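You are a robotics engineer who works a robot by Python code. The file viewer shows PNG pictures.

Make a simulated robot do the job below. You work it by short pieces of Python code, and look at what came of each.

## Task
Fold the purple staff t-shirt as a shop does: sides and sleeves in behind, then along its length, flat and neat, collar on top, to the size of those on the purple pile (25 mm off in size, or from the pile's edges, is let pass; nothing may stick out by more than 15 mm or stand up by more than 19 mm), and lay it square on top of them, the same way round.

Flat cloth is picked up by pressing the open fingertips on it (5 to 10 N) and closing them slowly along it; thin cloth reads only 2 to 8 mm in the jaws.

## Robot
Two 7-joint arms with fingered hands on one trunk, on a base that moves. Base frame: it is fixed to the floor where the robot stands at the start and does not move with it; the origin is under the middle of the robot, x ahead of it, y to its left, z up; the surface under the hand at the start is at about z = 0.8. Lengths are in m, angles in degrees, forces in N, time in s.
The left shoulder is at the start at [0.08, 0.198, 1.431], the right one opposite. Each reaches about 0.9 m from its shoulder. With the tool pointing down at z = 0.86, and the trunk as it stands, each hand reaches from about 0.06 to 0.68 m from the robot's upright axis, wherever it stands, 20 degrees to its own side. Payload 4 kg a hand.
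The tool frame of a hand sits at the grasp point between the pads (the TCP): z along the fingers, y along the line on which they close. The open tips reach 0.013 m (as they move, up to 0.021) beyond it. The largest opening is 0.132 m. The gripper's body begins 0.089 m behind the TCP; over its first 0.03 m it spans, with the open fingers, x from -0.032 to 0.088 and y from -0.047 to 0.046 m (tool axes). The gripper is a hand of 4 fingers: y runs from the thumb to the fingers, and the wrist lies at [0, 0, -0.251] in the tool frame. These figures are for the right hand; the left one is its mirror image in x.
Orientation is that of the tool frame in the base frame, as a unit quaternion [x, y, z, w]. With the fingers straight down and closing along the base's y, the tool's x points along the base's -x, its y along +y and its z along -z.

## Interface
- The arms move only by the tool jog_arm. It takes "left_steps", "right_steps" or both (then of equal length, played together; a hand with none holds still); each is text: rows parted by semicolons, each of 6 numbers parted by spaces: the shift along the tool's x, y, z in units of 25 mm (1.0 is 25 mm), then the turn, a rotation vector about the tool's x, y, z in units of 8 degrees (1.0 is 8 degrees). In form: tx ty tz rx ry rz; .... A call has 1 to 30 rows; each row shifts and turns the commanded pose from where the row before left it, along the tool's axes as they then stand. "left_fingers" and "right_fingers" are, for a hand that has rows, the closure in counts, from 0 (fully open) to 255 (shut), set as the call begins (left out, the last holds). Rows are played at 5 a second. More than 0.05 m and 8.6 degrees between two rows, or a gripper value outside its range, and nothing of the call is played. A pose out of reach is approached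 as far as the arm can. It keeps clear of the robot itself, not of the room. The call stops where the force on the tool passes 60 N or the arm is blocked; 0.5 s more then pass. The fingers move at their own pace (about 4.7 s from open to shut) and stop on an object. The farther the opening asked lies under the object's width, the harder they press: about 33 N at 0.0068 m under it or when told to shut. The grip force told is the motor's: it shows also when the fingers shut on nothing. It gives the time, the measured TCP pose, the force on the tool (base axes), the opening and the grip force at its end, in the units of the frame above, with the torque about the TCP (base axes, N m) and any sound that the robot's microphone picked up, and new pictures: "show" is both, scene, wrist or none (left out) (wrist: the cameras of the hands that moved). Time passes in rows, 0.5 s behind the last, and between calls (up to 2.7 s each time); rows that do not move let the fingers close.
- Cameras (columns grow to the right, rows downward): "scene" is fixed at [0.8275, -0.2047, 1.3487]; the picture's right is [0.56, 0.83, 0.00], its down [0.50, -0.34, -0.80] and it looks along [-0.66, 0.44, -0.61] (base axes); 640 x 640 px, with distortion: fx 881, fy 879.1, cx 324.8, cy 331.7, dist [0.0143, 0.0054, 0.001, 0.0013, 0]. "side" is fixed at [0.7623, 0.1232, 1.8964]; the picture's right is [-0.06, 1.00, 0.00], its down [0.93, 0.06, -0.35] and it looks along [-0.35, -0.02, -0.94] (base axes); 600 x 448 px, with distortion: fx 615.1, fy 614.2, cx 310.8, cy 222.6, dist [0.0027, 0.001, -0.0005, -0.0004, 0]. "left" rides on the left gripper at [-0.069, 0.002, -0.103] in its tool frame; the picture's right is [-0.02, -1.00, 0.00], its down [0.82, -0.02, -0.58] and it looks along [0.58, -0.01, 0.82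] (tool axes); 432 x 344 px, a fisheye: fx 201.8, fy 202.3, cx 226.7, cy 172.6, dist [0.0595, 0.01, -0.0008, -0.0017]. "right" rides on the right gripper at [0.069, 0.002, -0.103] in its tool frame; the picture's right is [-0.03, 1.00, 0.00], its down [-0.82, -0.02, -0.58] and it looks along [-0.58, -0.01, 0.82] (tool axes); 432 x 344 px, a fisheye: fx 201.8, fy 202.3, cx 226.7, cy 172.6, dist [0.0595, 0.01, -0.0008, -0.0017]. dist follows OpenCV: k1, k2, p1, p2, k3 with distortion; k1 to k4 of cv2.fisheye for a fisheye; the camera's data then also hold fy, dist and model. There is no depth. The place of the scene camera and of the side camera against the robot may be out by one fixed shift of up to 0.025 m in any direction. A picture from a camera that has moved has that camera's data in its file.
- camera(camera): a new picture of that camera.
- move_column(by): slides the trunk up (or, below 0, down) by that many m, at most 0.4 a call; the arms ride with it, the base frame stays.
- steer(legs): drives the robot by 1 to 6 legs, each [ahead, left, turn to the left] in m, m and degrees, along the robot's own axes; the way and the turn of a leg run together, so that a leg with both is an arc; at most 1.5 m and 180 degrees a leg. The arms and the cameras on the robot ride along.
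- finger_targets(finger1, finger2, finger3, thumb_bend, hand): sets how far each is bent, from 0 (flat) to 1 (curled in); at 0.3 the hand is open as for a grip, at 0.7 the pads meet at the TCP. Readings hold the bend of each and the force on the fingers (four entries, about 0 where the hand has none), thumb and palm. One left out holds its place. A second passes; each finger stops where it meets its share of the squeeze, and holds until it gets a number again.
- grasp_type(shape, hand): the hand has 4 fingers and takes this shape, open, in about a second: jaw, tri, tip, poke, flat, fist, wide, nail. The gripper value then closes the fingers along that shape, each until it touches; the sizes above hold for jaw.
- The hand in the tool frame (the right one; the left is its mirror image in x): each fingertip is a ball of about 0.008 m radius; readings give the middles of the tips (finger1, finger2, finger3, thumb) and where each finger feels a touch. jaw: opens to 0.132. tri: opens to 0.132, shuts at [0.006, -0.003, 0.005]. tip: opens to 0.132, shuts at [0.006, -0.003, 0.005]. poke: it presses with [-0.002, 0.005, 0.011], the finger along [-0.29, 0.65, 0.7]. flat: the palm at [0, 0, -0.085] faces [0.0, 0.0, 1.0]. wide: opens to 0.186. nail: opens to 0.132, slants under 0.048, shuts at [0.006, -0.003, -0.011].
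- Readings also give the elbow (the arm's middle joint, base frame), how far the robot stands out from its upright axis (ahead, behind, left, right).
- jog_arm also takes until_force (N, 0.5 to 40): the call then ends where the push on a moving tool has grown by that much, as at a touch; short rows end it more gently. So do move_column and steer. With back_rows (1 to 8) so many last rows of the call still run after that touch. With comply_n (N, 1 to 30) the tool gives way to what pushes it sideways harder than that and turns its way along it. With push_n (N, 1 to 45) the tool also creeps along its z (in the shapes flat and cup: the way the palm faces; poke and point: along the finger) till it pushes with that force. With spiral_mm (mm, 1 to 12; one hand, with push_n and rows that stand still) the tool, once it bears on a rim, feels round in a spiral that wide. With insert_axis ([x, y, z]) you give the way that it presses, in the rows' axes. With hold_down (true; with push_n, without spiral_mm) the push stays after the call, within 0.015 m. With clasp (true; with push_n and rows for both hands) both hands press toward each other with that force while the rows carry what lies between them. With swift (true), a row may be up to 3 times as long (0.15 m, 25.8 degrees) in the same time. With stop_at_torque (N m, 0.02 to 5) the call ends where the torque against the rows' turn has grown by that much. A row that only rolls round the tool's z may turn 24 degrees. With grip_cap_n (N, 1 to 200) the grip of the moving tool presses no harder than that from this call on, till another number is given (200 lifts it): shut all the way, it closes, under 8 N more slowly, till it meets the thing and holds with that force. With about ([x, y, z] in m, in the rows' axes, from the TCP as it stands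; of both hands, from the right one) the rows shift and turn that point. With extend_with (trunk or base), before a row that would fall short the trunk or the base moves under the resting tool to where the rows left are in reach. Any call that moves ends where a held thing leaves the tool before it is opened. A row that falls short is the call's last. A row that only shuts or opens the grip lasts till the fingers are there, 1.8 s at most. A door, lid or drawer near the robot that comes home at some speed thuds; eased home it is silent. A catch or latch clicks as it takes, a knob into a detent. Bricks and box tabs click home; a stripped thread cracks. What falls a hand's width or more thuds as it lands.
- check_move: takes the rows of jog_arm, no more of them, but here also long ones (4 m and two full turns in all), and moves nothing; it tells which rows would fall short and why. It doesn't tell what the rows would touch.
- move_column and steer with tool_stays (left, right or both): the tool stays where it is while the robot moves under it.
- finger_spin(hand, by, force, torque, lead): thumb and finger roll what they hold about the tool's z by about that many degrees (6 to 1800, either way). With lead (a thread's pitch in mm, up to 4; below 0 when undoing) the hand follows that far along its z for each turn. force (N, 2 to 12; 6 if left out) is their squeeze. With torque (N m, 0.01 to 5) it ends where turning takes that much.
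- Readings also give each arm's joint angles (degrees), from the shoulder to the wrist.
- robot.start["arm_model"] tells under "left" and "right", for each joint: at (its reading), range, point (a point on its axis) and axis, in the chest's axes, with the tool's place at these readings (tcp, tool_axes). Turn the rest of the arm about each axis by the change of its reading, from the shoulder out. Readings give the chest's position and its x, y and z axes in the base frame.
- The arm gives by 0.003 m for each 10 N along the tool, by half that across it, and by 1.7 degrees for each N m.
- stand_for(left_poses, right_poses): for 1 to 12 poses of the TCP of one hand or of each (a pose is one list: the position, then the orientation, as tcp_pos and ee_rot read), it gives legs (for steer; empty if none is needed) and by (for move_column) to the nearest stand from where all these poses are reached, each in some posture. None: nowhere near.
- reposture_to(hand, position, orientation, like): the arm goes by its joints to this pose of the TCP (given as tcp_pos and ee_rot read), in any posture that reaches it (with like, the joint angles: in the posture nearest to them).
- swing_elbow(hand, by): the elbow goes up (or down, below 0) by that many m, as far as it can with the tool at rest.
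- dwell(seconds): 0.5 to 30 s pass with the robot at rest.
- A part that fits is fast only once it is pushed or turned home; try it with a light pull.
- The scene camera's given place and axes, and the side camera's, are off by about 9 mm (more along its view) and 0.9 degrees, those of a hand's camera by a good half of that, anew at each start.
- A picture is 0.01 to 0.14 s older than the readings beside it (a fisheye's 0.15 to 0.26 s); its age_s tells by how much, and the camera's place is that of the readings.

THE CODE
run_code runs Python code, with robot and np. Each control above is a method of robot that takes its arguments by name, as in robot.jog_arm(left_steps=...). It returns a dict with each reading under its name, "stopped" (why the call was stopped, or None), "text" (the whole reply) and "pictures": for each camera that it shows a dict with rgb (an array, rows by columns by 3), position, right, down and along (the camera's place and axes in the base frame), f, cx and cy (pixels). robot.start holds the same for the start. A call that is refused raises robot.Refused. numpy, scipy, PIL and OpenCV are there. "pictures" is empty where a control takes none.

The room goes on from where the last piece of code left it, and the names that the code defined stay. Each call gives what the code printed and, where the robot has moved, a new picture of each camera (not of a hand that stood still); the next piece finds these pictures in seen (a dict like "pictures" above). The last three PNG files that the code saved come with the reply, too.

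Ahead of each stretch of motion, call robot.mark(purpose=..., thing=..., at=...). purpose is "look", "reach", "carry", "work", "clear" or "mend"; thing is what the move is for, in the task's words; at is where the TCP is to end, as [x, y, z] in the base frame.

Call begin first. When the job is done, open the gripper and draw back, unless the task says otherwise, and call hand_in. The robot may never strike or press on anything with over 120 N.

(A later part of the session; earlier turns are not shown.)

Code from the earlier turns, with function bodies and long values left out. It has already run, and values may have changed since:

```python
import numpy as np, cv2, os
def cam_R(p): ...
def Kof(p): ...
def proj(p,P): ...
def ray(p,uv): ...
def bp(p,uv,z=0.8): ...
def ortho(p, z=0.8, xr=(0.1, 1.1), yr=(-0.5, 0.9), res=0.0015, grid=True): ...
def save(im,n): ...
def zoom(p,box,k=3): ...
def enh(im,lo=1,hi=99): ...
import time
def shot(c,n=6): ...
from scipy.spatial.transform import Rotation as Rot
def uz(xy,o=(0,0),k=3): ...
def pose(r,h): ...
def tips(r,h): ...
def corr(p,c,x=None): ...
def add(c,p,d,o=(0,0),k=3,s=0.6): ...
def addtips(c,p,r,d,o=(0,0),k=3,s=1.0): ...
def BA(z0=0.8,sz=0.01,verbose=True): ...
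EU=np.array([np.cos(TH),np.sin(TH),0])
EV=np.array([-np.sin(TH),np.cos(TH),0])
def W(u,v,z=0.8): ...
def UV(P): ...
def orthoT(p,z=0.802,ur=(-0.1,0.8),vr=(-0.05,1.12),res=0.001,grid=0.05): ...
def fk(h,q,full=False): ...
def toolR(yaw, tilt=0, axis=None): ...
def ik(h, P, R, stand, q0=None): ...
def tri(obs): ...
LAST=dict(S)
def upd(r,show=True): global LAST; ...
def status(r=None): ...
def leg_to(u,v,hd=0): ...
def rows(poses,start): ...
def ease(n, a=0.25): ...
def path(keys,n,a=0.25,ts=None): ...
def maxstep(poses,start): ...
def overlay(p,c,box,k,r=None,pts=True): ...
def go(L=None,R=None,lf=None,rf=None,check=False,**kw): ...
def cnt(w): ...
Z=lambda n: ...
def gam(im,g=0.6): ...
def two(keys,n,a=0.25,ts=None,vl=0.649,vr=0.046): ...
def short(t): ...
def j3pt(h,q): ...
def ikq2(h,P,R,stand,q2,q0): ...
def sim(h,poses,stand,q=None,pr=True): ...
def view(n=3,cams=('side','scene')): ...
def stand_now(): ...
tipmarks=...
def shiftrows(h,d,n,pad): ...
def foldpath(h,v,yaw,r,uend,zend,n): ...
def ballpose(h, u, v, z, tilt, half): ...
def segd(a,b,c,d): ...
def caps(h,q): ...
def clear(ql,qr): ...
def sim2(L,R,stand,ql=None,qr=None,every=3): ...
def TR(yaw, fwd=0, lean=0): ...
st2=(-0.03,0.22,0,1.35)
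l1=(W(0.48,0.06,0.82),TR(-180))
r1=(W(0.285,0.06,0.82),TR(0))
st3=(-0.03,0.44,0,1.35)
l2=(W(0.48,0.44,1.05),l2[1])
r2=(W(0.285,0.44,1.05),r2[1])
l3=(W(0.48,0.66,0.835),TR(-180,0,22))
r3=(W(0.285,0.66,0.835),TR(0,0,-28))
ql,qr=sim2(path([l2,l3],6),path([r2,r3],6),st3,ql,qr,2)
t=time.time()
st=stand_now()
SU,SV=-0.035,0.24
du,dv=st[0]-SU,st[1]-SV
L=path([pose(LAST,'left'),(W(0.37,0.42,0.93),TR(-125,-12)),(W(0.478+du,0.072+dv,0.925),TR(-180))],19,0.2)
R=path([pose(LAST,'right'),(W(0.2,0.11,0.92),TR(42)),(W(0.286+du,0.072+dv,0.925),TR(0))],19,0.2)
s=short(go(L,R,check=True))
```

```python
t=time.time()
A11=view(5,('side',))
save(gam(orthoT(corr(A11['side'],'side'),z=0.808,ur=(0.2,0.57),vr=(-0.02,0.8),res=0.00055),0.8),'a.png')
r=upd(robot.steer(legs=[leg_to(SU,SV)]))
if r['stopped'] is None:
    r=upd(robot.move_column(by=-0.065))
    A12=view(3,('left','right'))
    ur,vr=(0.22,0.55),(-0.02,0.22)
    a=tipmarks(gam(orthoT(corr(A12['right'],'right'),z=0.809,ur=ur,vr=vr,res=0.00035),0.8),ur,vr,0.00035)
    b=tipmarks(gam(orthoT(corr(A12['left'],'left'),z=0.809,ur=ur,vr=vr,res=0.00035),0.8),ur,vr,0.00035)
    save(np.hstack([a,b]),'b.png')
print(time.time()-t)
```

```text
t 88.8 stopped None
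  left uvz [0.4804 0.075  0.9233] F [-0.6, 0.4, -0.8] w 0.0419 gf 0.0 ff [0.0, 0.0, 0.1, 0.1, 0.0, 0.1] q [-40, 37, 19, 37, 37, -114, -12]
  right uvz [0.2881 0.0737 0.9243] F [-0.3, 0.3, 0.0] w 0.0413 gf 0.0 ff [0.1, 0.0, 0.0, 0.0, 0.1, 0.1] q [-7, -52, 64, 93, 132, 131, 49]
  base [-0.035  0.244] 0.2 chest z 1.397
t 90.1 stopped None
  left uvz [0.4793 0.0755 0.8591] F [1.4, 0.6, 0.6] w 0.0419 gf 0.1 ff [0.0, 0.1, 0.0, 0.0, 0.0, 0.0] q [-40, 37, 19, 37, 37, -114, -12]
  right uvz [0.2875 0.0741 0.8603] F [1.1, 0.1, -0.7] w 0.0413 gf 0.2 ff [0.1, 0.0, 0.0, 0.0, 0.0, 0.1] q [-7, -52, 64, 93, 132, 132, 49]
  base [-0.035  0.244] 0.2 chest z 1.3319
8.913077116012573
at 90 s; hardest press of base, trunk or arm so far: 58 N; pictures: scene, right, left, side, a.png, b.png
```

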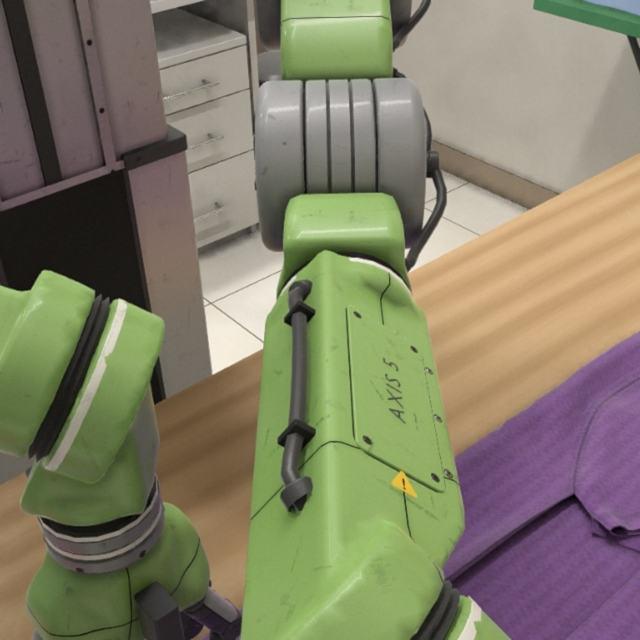

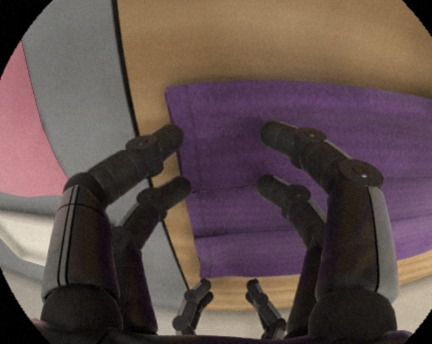

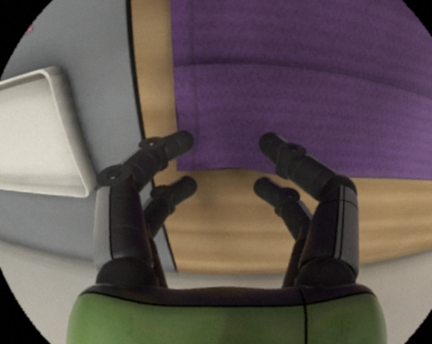

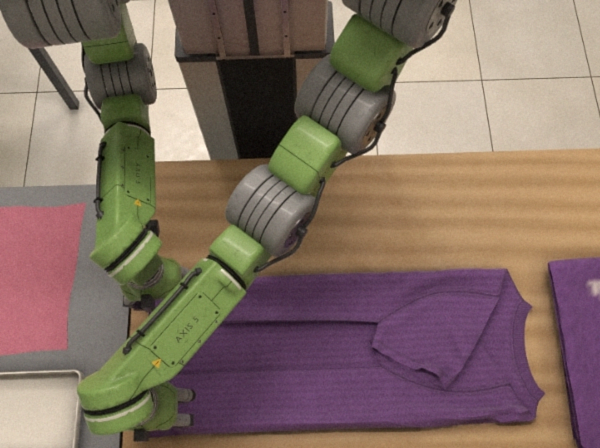

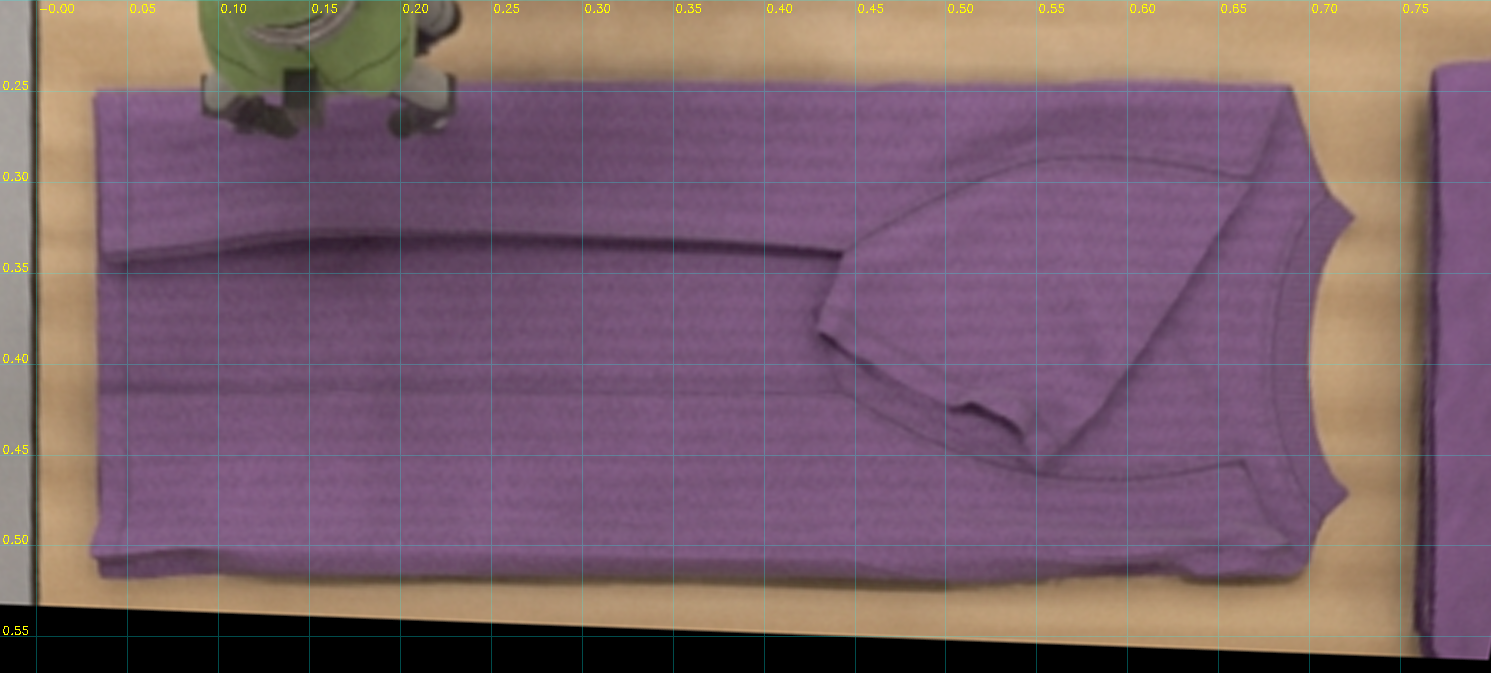

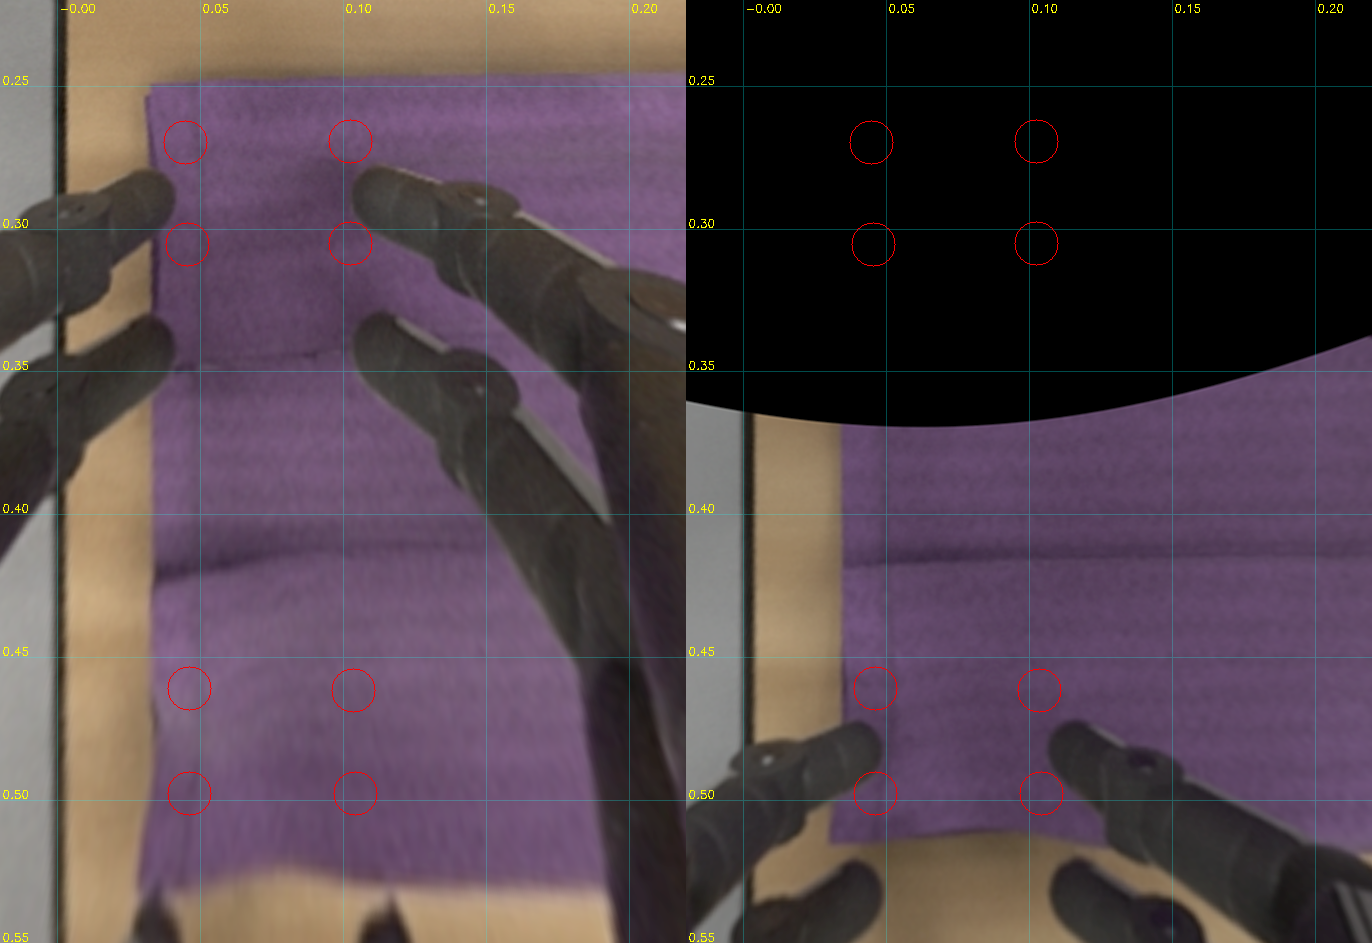

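```python
t=time.time()
robot.mark(purpose='reach',thing='purple staff t-shirt',at=W(0.476,0.091,0.818).tolist())
L=path([pose(LAST,'left'),(W(0.476,0.070,0.820),TR(-180))],4,0.4); R=path([pose(LAST,'right'),(W(0.287,0.069,0.820),TR(0))],4,0.4)
s=short(go(L,R,check=True)); print(s); assert s.startswith('every')
r=go(L,R)
r=upd(robot.jog_arm(left_steps=Z(6),right_steps=Z(6),push_n=9))
r=upd(robot.jog_arm(left_steps=shiftrows('left',0.020*EV,7,3),right_steps=shiftrows('right',0.020*EV,7,3),push_n=9,left_fingers=255,right_fingers=255,show='wrist'))
print(LAST['left_fingertips'],LAST['right_fingertips'],time.time()-t)
B=r['pictures']; save(np.hstack([gam(zoom(B['left'],(160,60,280,230),6)),gam(zoom(B['right'],(160,60,280,230),6))]),'a.png')
```

```text
every row is in reach
t 91.3 stopped None
  left uvz [0.4765 0.07   0.8204] F [1.8, -0.3, 3.2] w 0.0419 gf 0.0 ff [0.0, 0.0, 0.0, 0.0, 0.1, 0.1] q [-41, 41, 12, 33, 32, -103, -17]
  right uvz [0.2866 0.0689 0.8201] F [1.4, 1.1, 2.2] w 0.0415 gf 0.1 ff [0.0, 0.0, 0.1, 0.0, 0.0, 0.0] q [-6, -48, 56, 91, 137, 124, 53]
  base [-0.035  0.244] 0.2 chest z 1.332
t 93.1 stopped None
  left uvz [0.4765 0.0695 0.8187] F [0.6, 2.0, 8.7] w 0.0416 gf 0.1 ff [0.0, 0.1, 0.0, 0.0, 0.0, 0.0] q [-41, 42, 11, 32, 32, -102, -18]
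  right uvz [0.2868 0.0696 0.8181] F [1.0, -0.8, 7.8] w 0.0421 gf 0.0 ff [0.0, 0.0, 0.0, 0.0, 0.0, 0.0] q [-6, -48, 56, 91, 137, 123, 53]
  base [-0.035  0.244] 0.2 chest z 1.332
t 95.6 stopped None
  left uvz [0.4772 0.0892 0.8186] F [-0.7, -0.8, 8.4] w 0.001 gf 33.4 ff [0.0, 0.0, 0.0, 0.0, 0.0, 0.0] q [-39, 36, 15, 37, 34, -106, -18]
  right uvz [0.2877 0.0899 0.818 ] F [1.8, -0.4, 8.8] w 0.0044 gf 33.1 ff [0.0, 0.0, 0.0, 0.0, 0.1, 0.0] q [-11, -46, 55, 91, 137, 124, 58]
  base [-0.035  0.244] 0.2 chest z 1.3319
[[-0.0182, 0.0145, 0.0037], [0.0182, 0.0121, 0.0048], [0.0184, -0.0068, 0.0035], [-0.018, -0.0025, 0.0044]] [[0.0182, 0.0068, 0.0054], [-0.0173, 0.0053, 0.0039], [-0.0182, -0.0121, 0.0046], [0.0181, -0.011, 0.0062]] 103.52171206474304
at 96 s; hardest press of base, trunk or arm so far: 58 N; pictures: scene, right, left, side, a.png
```

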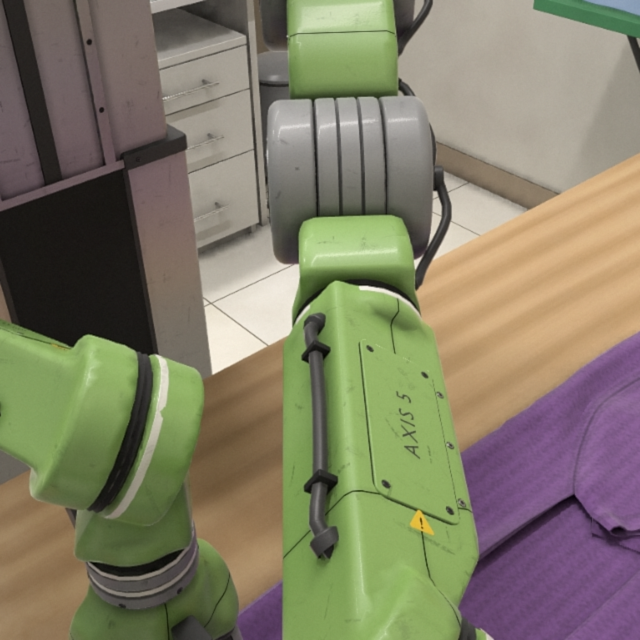

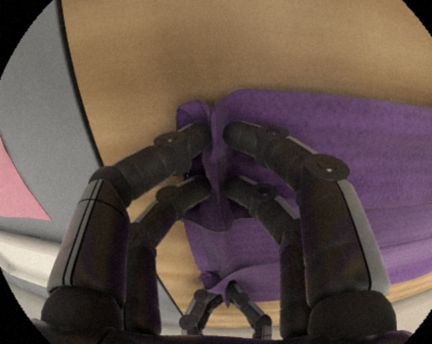

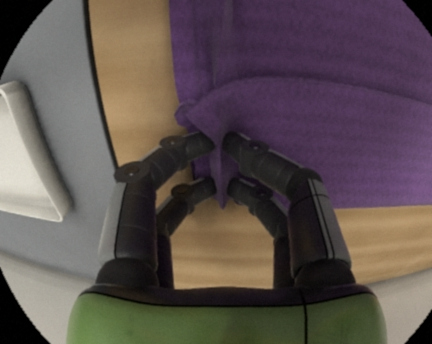

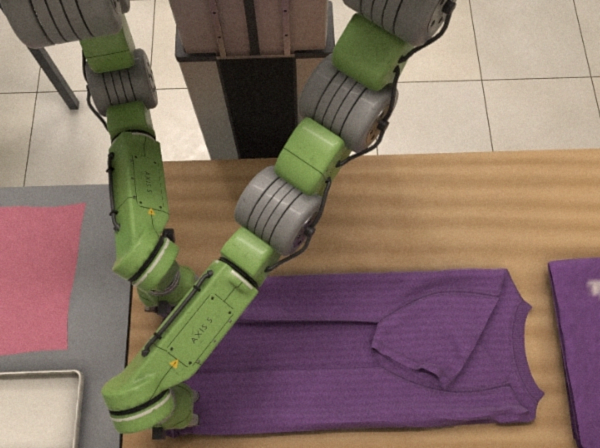

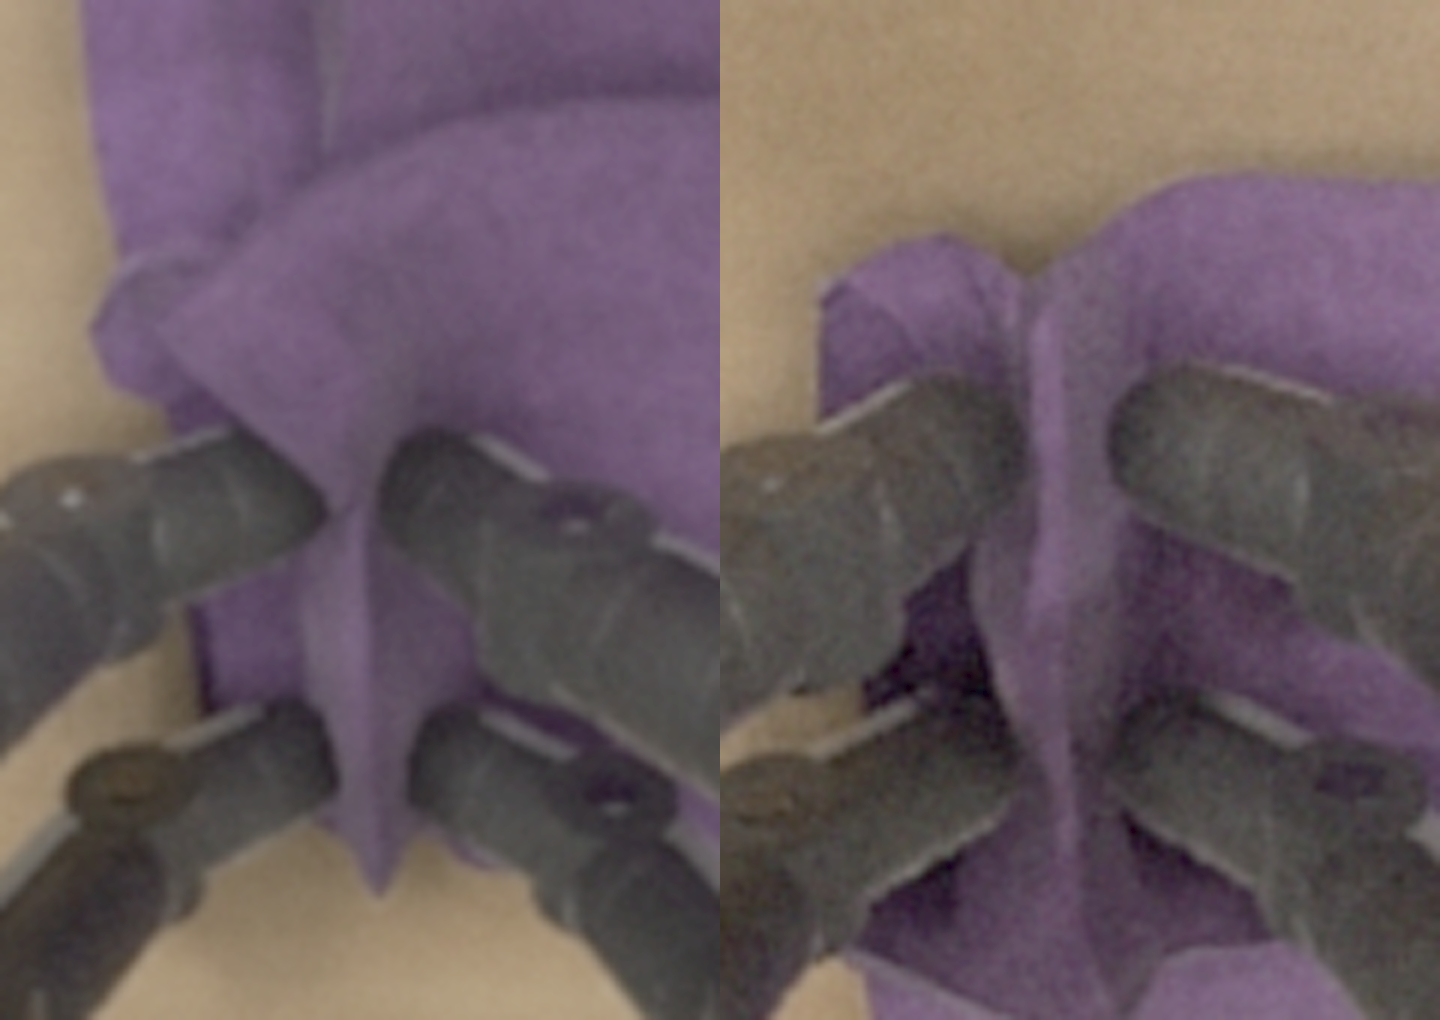

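```python
t=time.time()
UL,UR=0.479,0.285
def tand(keys,n,a=0.25):
    L=path([pose(LAST,'left')]+[(W(UL,v,z),TR(-180,f,ll)) for v,z,f,ll,lr in keys],n,a)
    R=path([pose(LAST,'right')]+[(W(UR,v,z),TR(0,f,lr)) for v,z,f,ll,lr in keys],n,a)
    return L,R
L,R=tand([(0.125,0.89,0,6,-5),(0.235,1.025,-4,20,-16)],14,0.35)
ql,qr=sim2(L,R,stand_now(),every=5); s=short(go(L,R,check=True)); print(s)
print('later'); l2=(W(UL,0.44,1.025),L[-1][1]); r2=(W(UR,0.44,1.025),R[-1][1]); l3=(W(UL,0.545,0.92),TR(-180,-2,24)); r3=(W(UR,0.545,0.92),TR(0,-2,-18))
ql,qr=sim2(path([l2,l3],3),path([r2,r3],3),(-0.035,0.449,0,1.332),ql,qr,1)
for bv in(0.57,0.69,0.80): ql,qr=sim2([l3],[r3],(-0.035,bv,0,1.332),ql,qr)
assert s.startswith('every')
robot.mark(purpose='work',thing='purple staff t-shirt',at=W(UL,0.638,0.835).tolist())
r=go(L,R); print(clear(LAST['left_joint angles'],LAST['right_joint angles']),time.time()-t)
```

```text
0 [-39, 35, 16, 37, 35, -107, -17] 0 [-10, -47, 56, 91, 137, 125, 57] 0 (0.028, 'fore', 'wrist') [-0.04 -0.22] [0.15 0.14]
   5 [-32, 18, 37, 52, 52, -128, -11] 0 [-14, -53, 69, 95, 132, 141, 52] 0 (0.057, 'cam', 'wrist') [-0.05 -0.23] [0.12 0.17]
   10 [-20, 2, 59, 60, 73, -144, -5] 0 [-24, -54, 82, 96, 128, 154, 56] 0 (0.067, 'cam', 'wrist') [-0.04 -0.25] [0.08 0.2 ]
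   13 [-16, -2, 66, 60, 79, -148, -4] 0 [-28, -52, 85, 94, 127, 156, 59] 0 (0.07, 'cam', 'wrist') [-0.04 -0.26] [0.07 0.2 ]
   worst 0.028
every row is in reach
later
   0 [-11, -4, 61, 64, 79, -145, -11] 0 [-33, -43, 74, 95, 132, 149, 69] 0 (0.07, 'fore', 'wrist') [-0.02 -0.26] [0.07 0.2 ]
   1 [-5, -6, 55, 66, 78, -141, -21] 0 [-39, -34, 63, 93, 140, 138, 82] 0 (0.063, 'fore', 'wrist') [ 0.01 -0.26] [0.06 0.2 ]
   2 [0, -5, 50, 67, 77, -138, -29] 0 [-43, -28, 55, 90, 145, 129, 91] 0 (0.057, 'fore', 'wrist') [ 0.02 -0.25] [0.06 0.2 ]
   worst 0.057
   0 [-16, 0, 46, 65, 68, -126, -23] 0 [-22, -45, 60, 100, 147, 134, 69] 0 (0.075, 'cam', 'wrist') [-0.03 -0.24] [0.08 0.2 ]
   worst 0.075
   0 [-29, 12, 38, 57, 58, -115, -18] 0 [6, -56, 70, 97, 144, 141, 36] 0 (0.074, 'cam', 'wrist') [-0.06 -0.18] [0.11 0.18]
   worst 0.074
   0 [-39, 30, 26, 44, 48, -101, -18] 0 [30, -58, 85, 79, 138, 147, 6] 0 (0.074, 'cam', 'wrist') [-0.04 -0.13] [0.14 0.14]
   worst 0.074
t 102.7 stopped None
  left uvz [0.4784 0.2347 1.0219] F [-1.5, 0.5, -0.8] w 0.0012 gf 32.7 ff [0.0, 0.0, 0.0, 0.0, 0.1, 0.0] q [-17, -3, 67, 59, 78, -147, -4]
  right uvz [0.2841 0.2335 1.0227] F [-1.0, 1.3, -0.8] w 0.0049 gf 33.3 ff [0.1, 0.0, 0.0, 0.0, 0.0, 0.1] q [-28, -51, 83, 97, 126, 158, 58]
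  base [-0.035  0.244] 0.2 chest z 1.3319
(0.07, 'cam', 'wrist') 119.44037890434265
at 103 s; hardest press of base, trunk or arm so far: 58 N; pictures: scene, right, left, side
```

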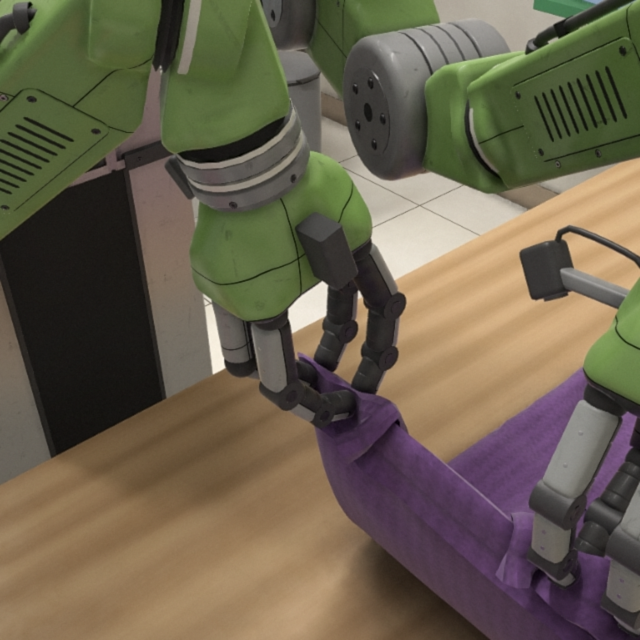

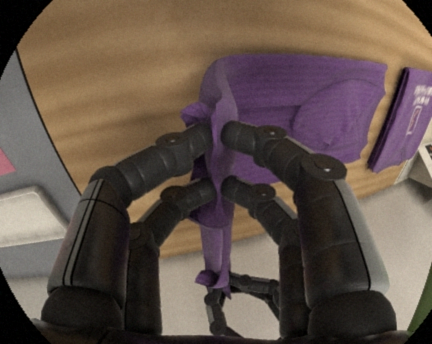

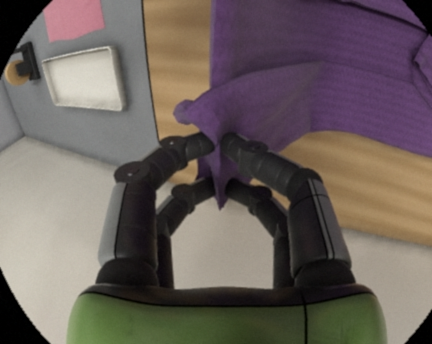

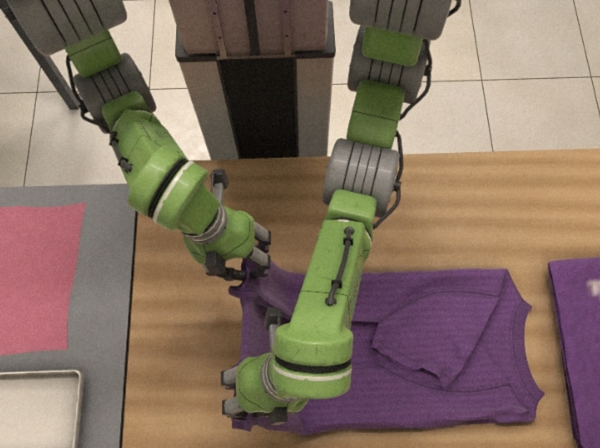

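```python
t=time.time()
r=upd(robot.steer(legs=[leg_to(-0.035,0.244+0.225)]))
L,R=tand([(0.555,0.925,-2,25,-17),(0.628,0.848,0,28,-18)],12,0.35)
ql,qr=sim2(L,R,stand_now(),every=4); s=short(go(L,R,check=True)); print(s,time.time()-t)
```

```text
t 105.5 stopped None
  left uvz [0.4787 0.455  1.0215] F [0.5, 1.6, 0.1] w 0.0012 gf 32.8 ff [0.0, 0.0, 0.0, 0.1, 0.0, 0.0] q [-17, -3, 67, 60, 78, -147, -5]
  right uvz [0.2847 0.4542 1.0222] F [-0.1, 2.2, -0.4] w 0.0049 gf 32.9 ff [0.0, 0.0, 0.0, 0.1, 0.0, 0.0] q [-28, -51, 83, 96, 125, 158, 58]
  base [-0.035  0.467] 0.0 chest z 1.3319
   0 [-16, -3, 65, 60, 78, -146, -6] 0 [-28, -49, 81, 96, 126, 157, 59] 0 (0.07, 'cam', 'wrist') [-0.03 -0.26] [0.07 0.2 ]
   4 [-5, -6, 57, 65, 78, -140, -21] 0 [-38, -33, 60, 96, 136, 143, 78] 0 (0.065, 'fore', 'wrist') [ 0.01 -0.25] [0.06 0.2 ]
   8 [7, -2, 44, 63, 77, -133, -40] 0 [-47, -18, 43, 87, 149, 122, 98] 0 (0.05, 'fore', 'wrist') [ 0.04 -0.24] [0.07 0.2 ]
   11 [11, 1, 38, 60, 75, -130, -48] 0 [-49, -12, 37, 82, 154, 114, 104] 0 (0.046, 'fore', 'wrist') [ 0.06 -0.22] [0.08 0.2 ]
   worst 0.046
every row is in reach 62.24700999259949
at 106 s; hardest press of base, trunk or arm so far: 58 N; pictures: scene, right, left, side
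```

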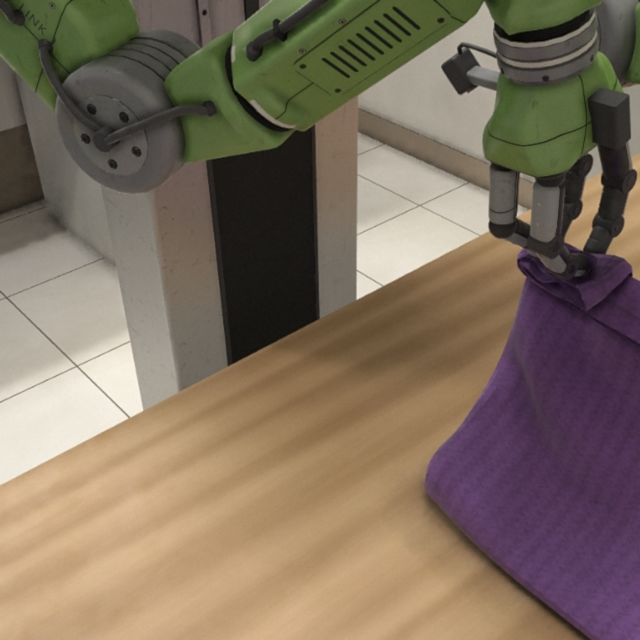

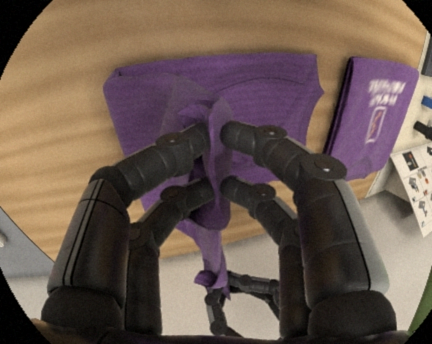

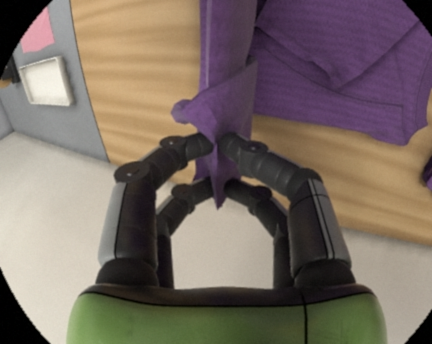

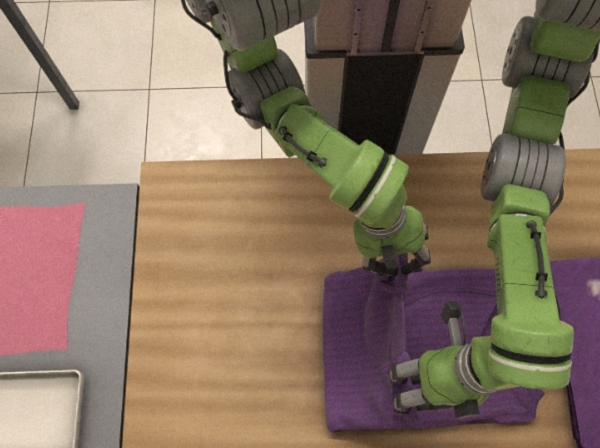

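```python
t=time.time()
r=go(L,R); print(clear(LAST['left_joint angles'],LAST['right_joint angles']),time.time()-t)
A13=view(3,('side','scene','left','right'))
save(gam(orthoT(corr(A13['side'],'side'),z=0.815,ur=(0.2,0.57),vr=(0.3,0.8),res=0.0005),0.8),'a.png')
save(np.hstack([gam(zoom(A13['left'],(130,0,330,260),4),0.7),gam(zoom(A13['right'],(130,50,330,310),4),0.7)]),'b.png')
```

```text
t 109.7 stopped None
  left uvz [0.4798 0.6307 0.8473] F [1.5, 1.3, 0.2] w 0.0014 gf 33.0 ff [0.0, 0.0, 0.0, 0.0, 0.1, 0.0] q [11, 0, 40, 60, 75, -129, -48]
  right uvz [0.2852 0.6305 0.8475] F [1.5, -0.2, 0.4] w 0.0049 gf 33.5 ff [0.0, 0.0, 0.1, 0.0, 0.1, 0.0] q [-50, -13, 38, 82, 153, 114, 104]
  base [-0.035  0.467] 0.0 chest z 1.3322
(0.045, 'fore', 'wrist') 107.66571879386902
at 111 s; hardest press of base, trunk or arm so far: 58 N; pictures: scene, right, left, side, a.png, b.png
```

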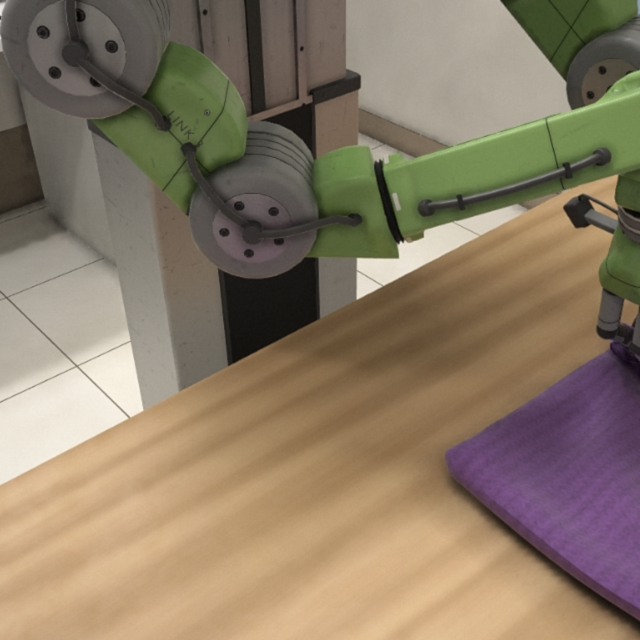

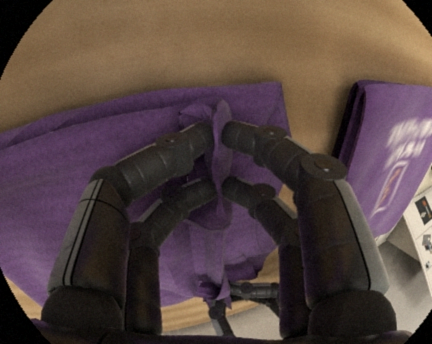

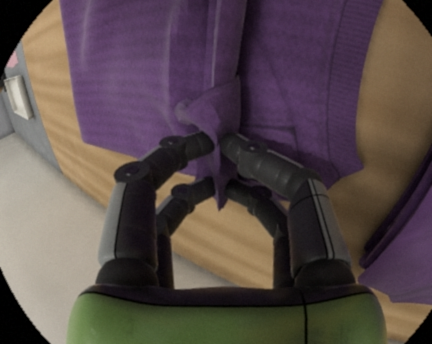

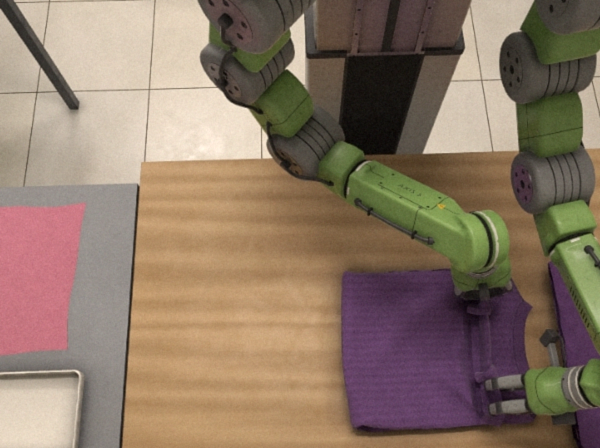

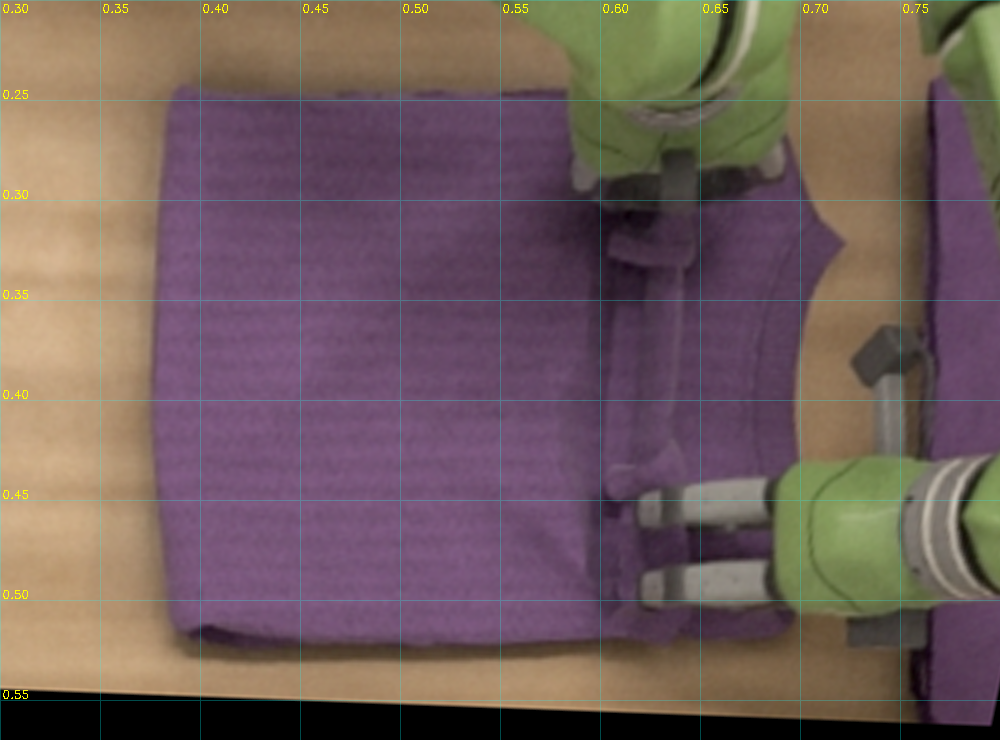

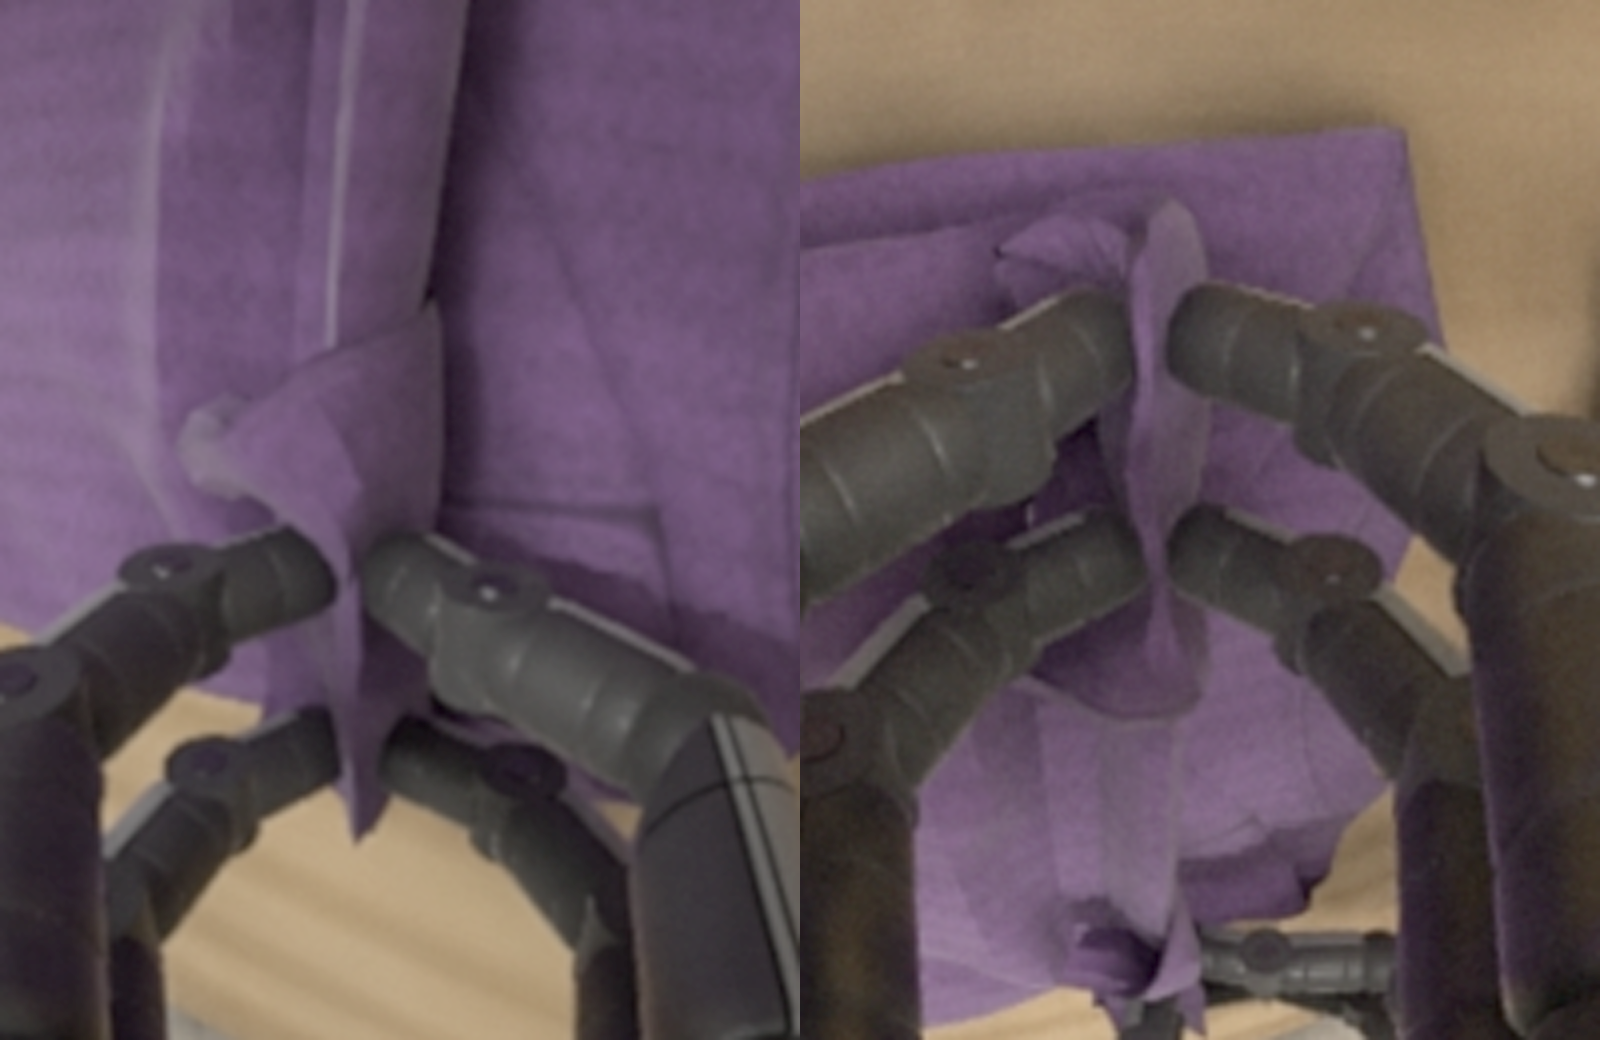

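```python
t=time.time()
robot.mark(purpose='clear',thing='purple staff t-shirt',at=W(UL,0.640,0.864).tolist())
L=path([pose(LAST,'left'),(W(UL,0.640,0.864),TR(-180,0,28))],11,0.3); R=path([pose(LAST,'right'),(W(UR,0.632,0.849),TR(0,0,-18))],11,0.3)
r=go(L,R,lf=cnt(0.06),rf=cnt(0.06)); print(time.time()-t)
A14=view(3,('side','left','right'))
save(gam(orthoT(corr(A14['side'],'side'),z=0.815,ur=(0.2,0.57),vr=(0.3,0.8),res=0.0005),0.8),'a.png')
save(np.hstack([gam(zoom(A14['left'],(130,0,330,260),4),0.7),gam(zoom(A14['right'],(130,50,330,310),4),0.7)]),'b.png')
```

```text
t 114.1 stopped None
  left uvz [0.4788 0.6399 0.8644] F [0.7, 1.1, -1.3] w 0.0595 gf 0.1 ff [0.1, 0.1, 0.1, 0.0, 0.0, 0.1] q [12, -2, 43, 60, 78, -133, -46]
  right uvz [0.2852 0.6318 0.8484] F [0.1, 0.1, -1.2] w 0.0608 gf 0.0 ff [0.1, 0.1, 0.1, 0.1, 0.0, 0.1] q [-50, -12, 38, 82, 154, 114, 104]
  base [-0.035  0.467] 0.0 chest z 1.3322
39.620068311691284
at 114 s; hardest press of base, trunk or arm so far: 58 N; pictures: scene, right, left, side, a.png, b.png
```

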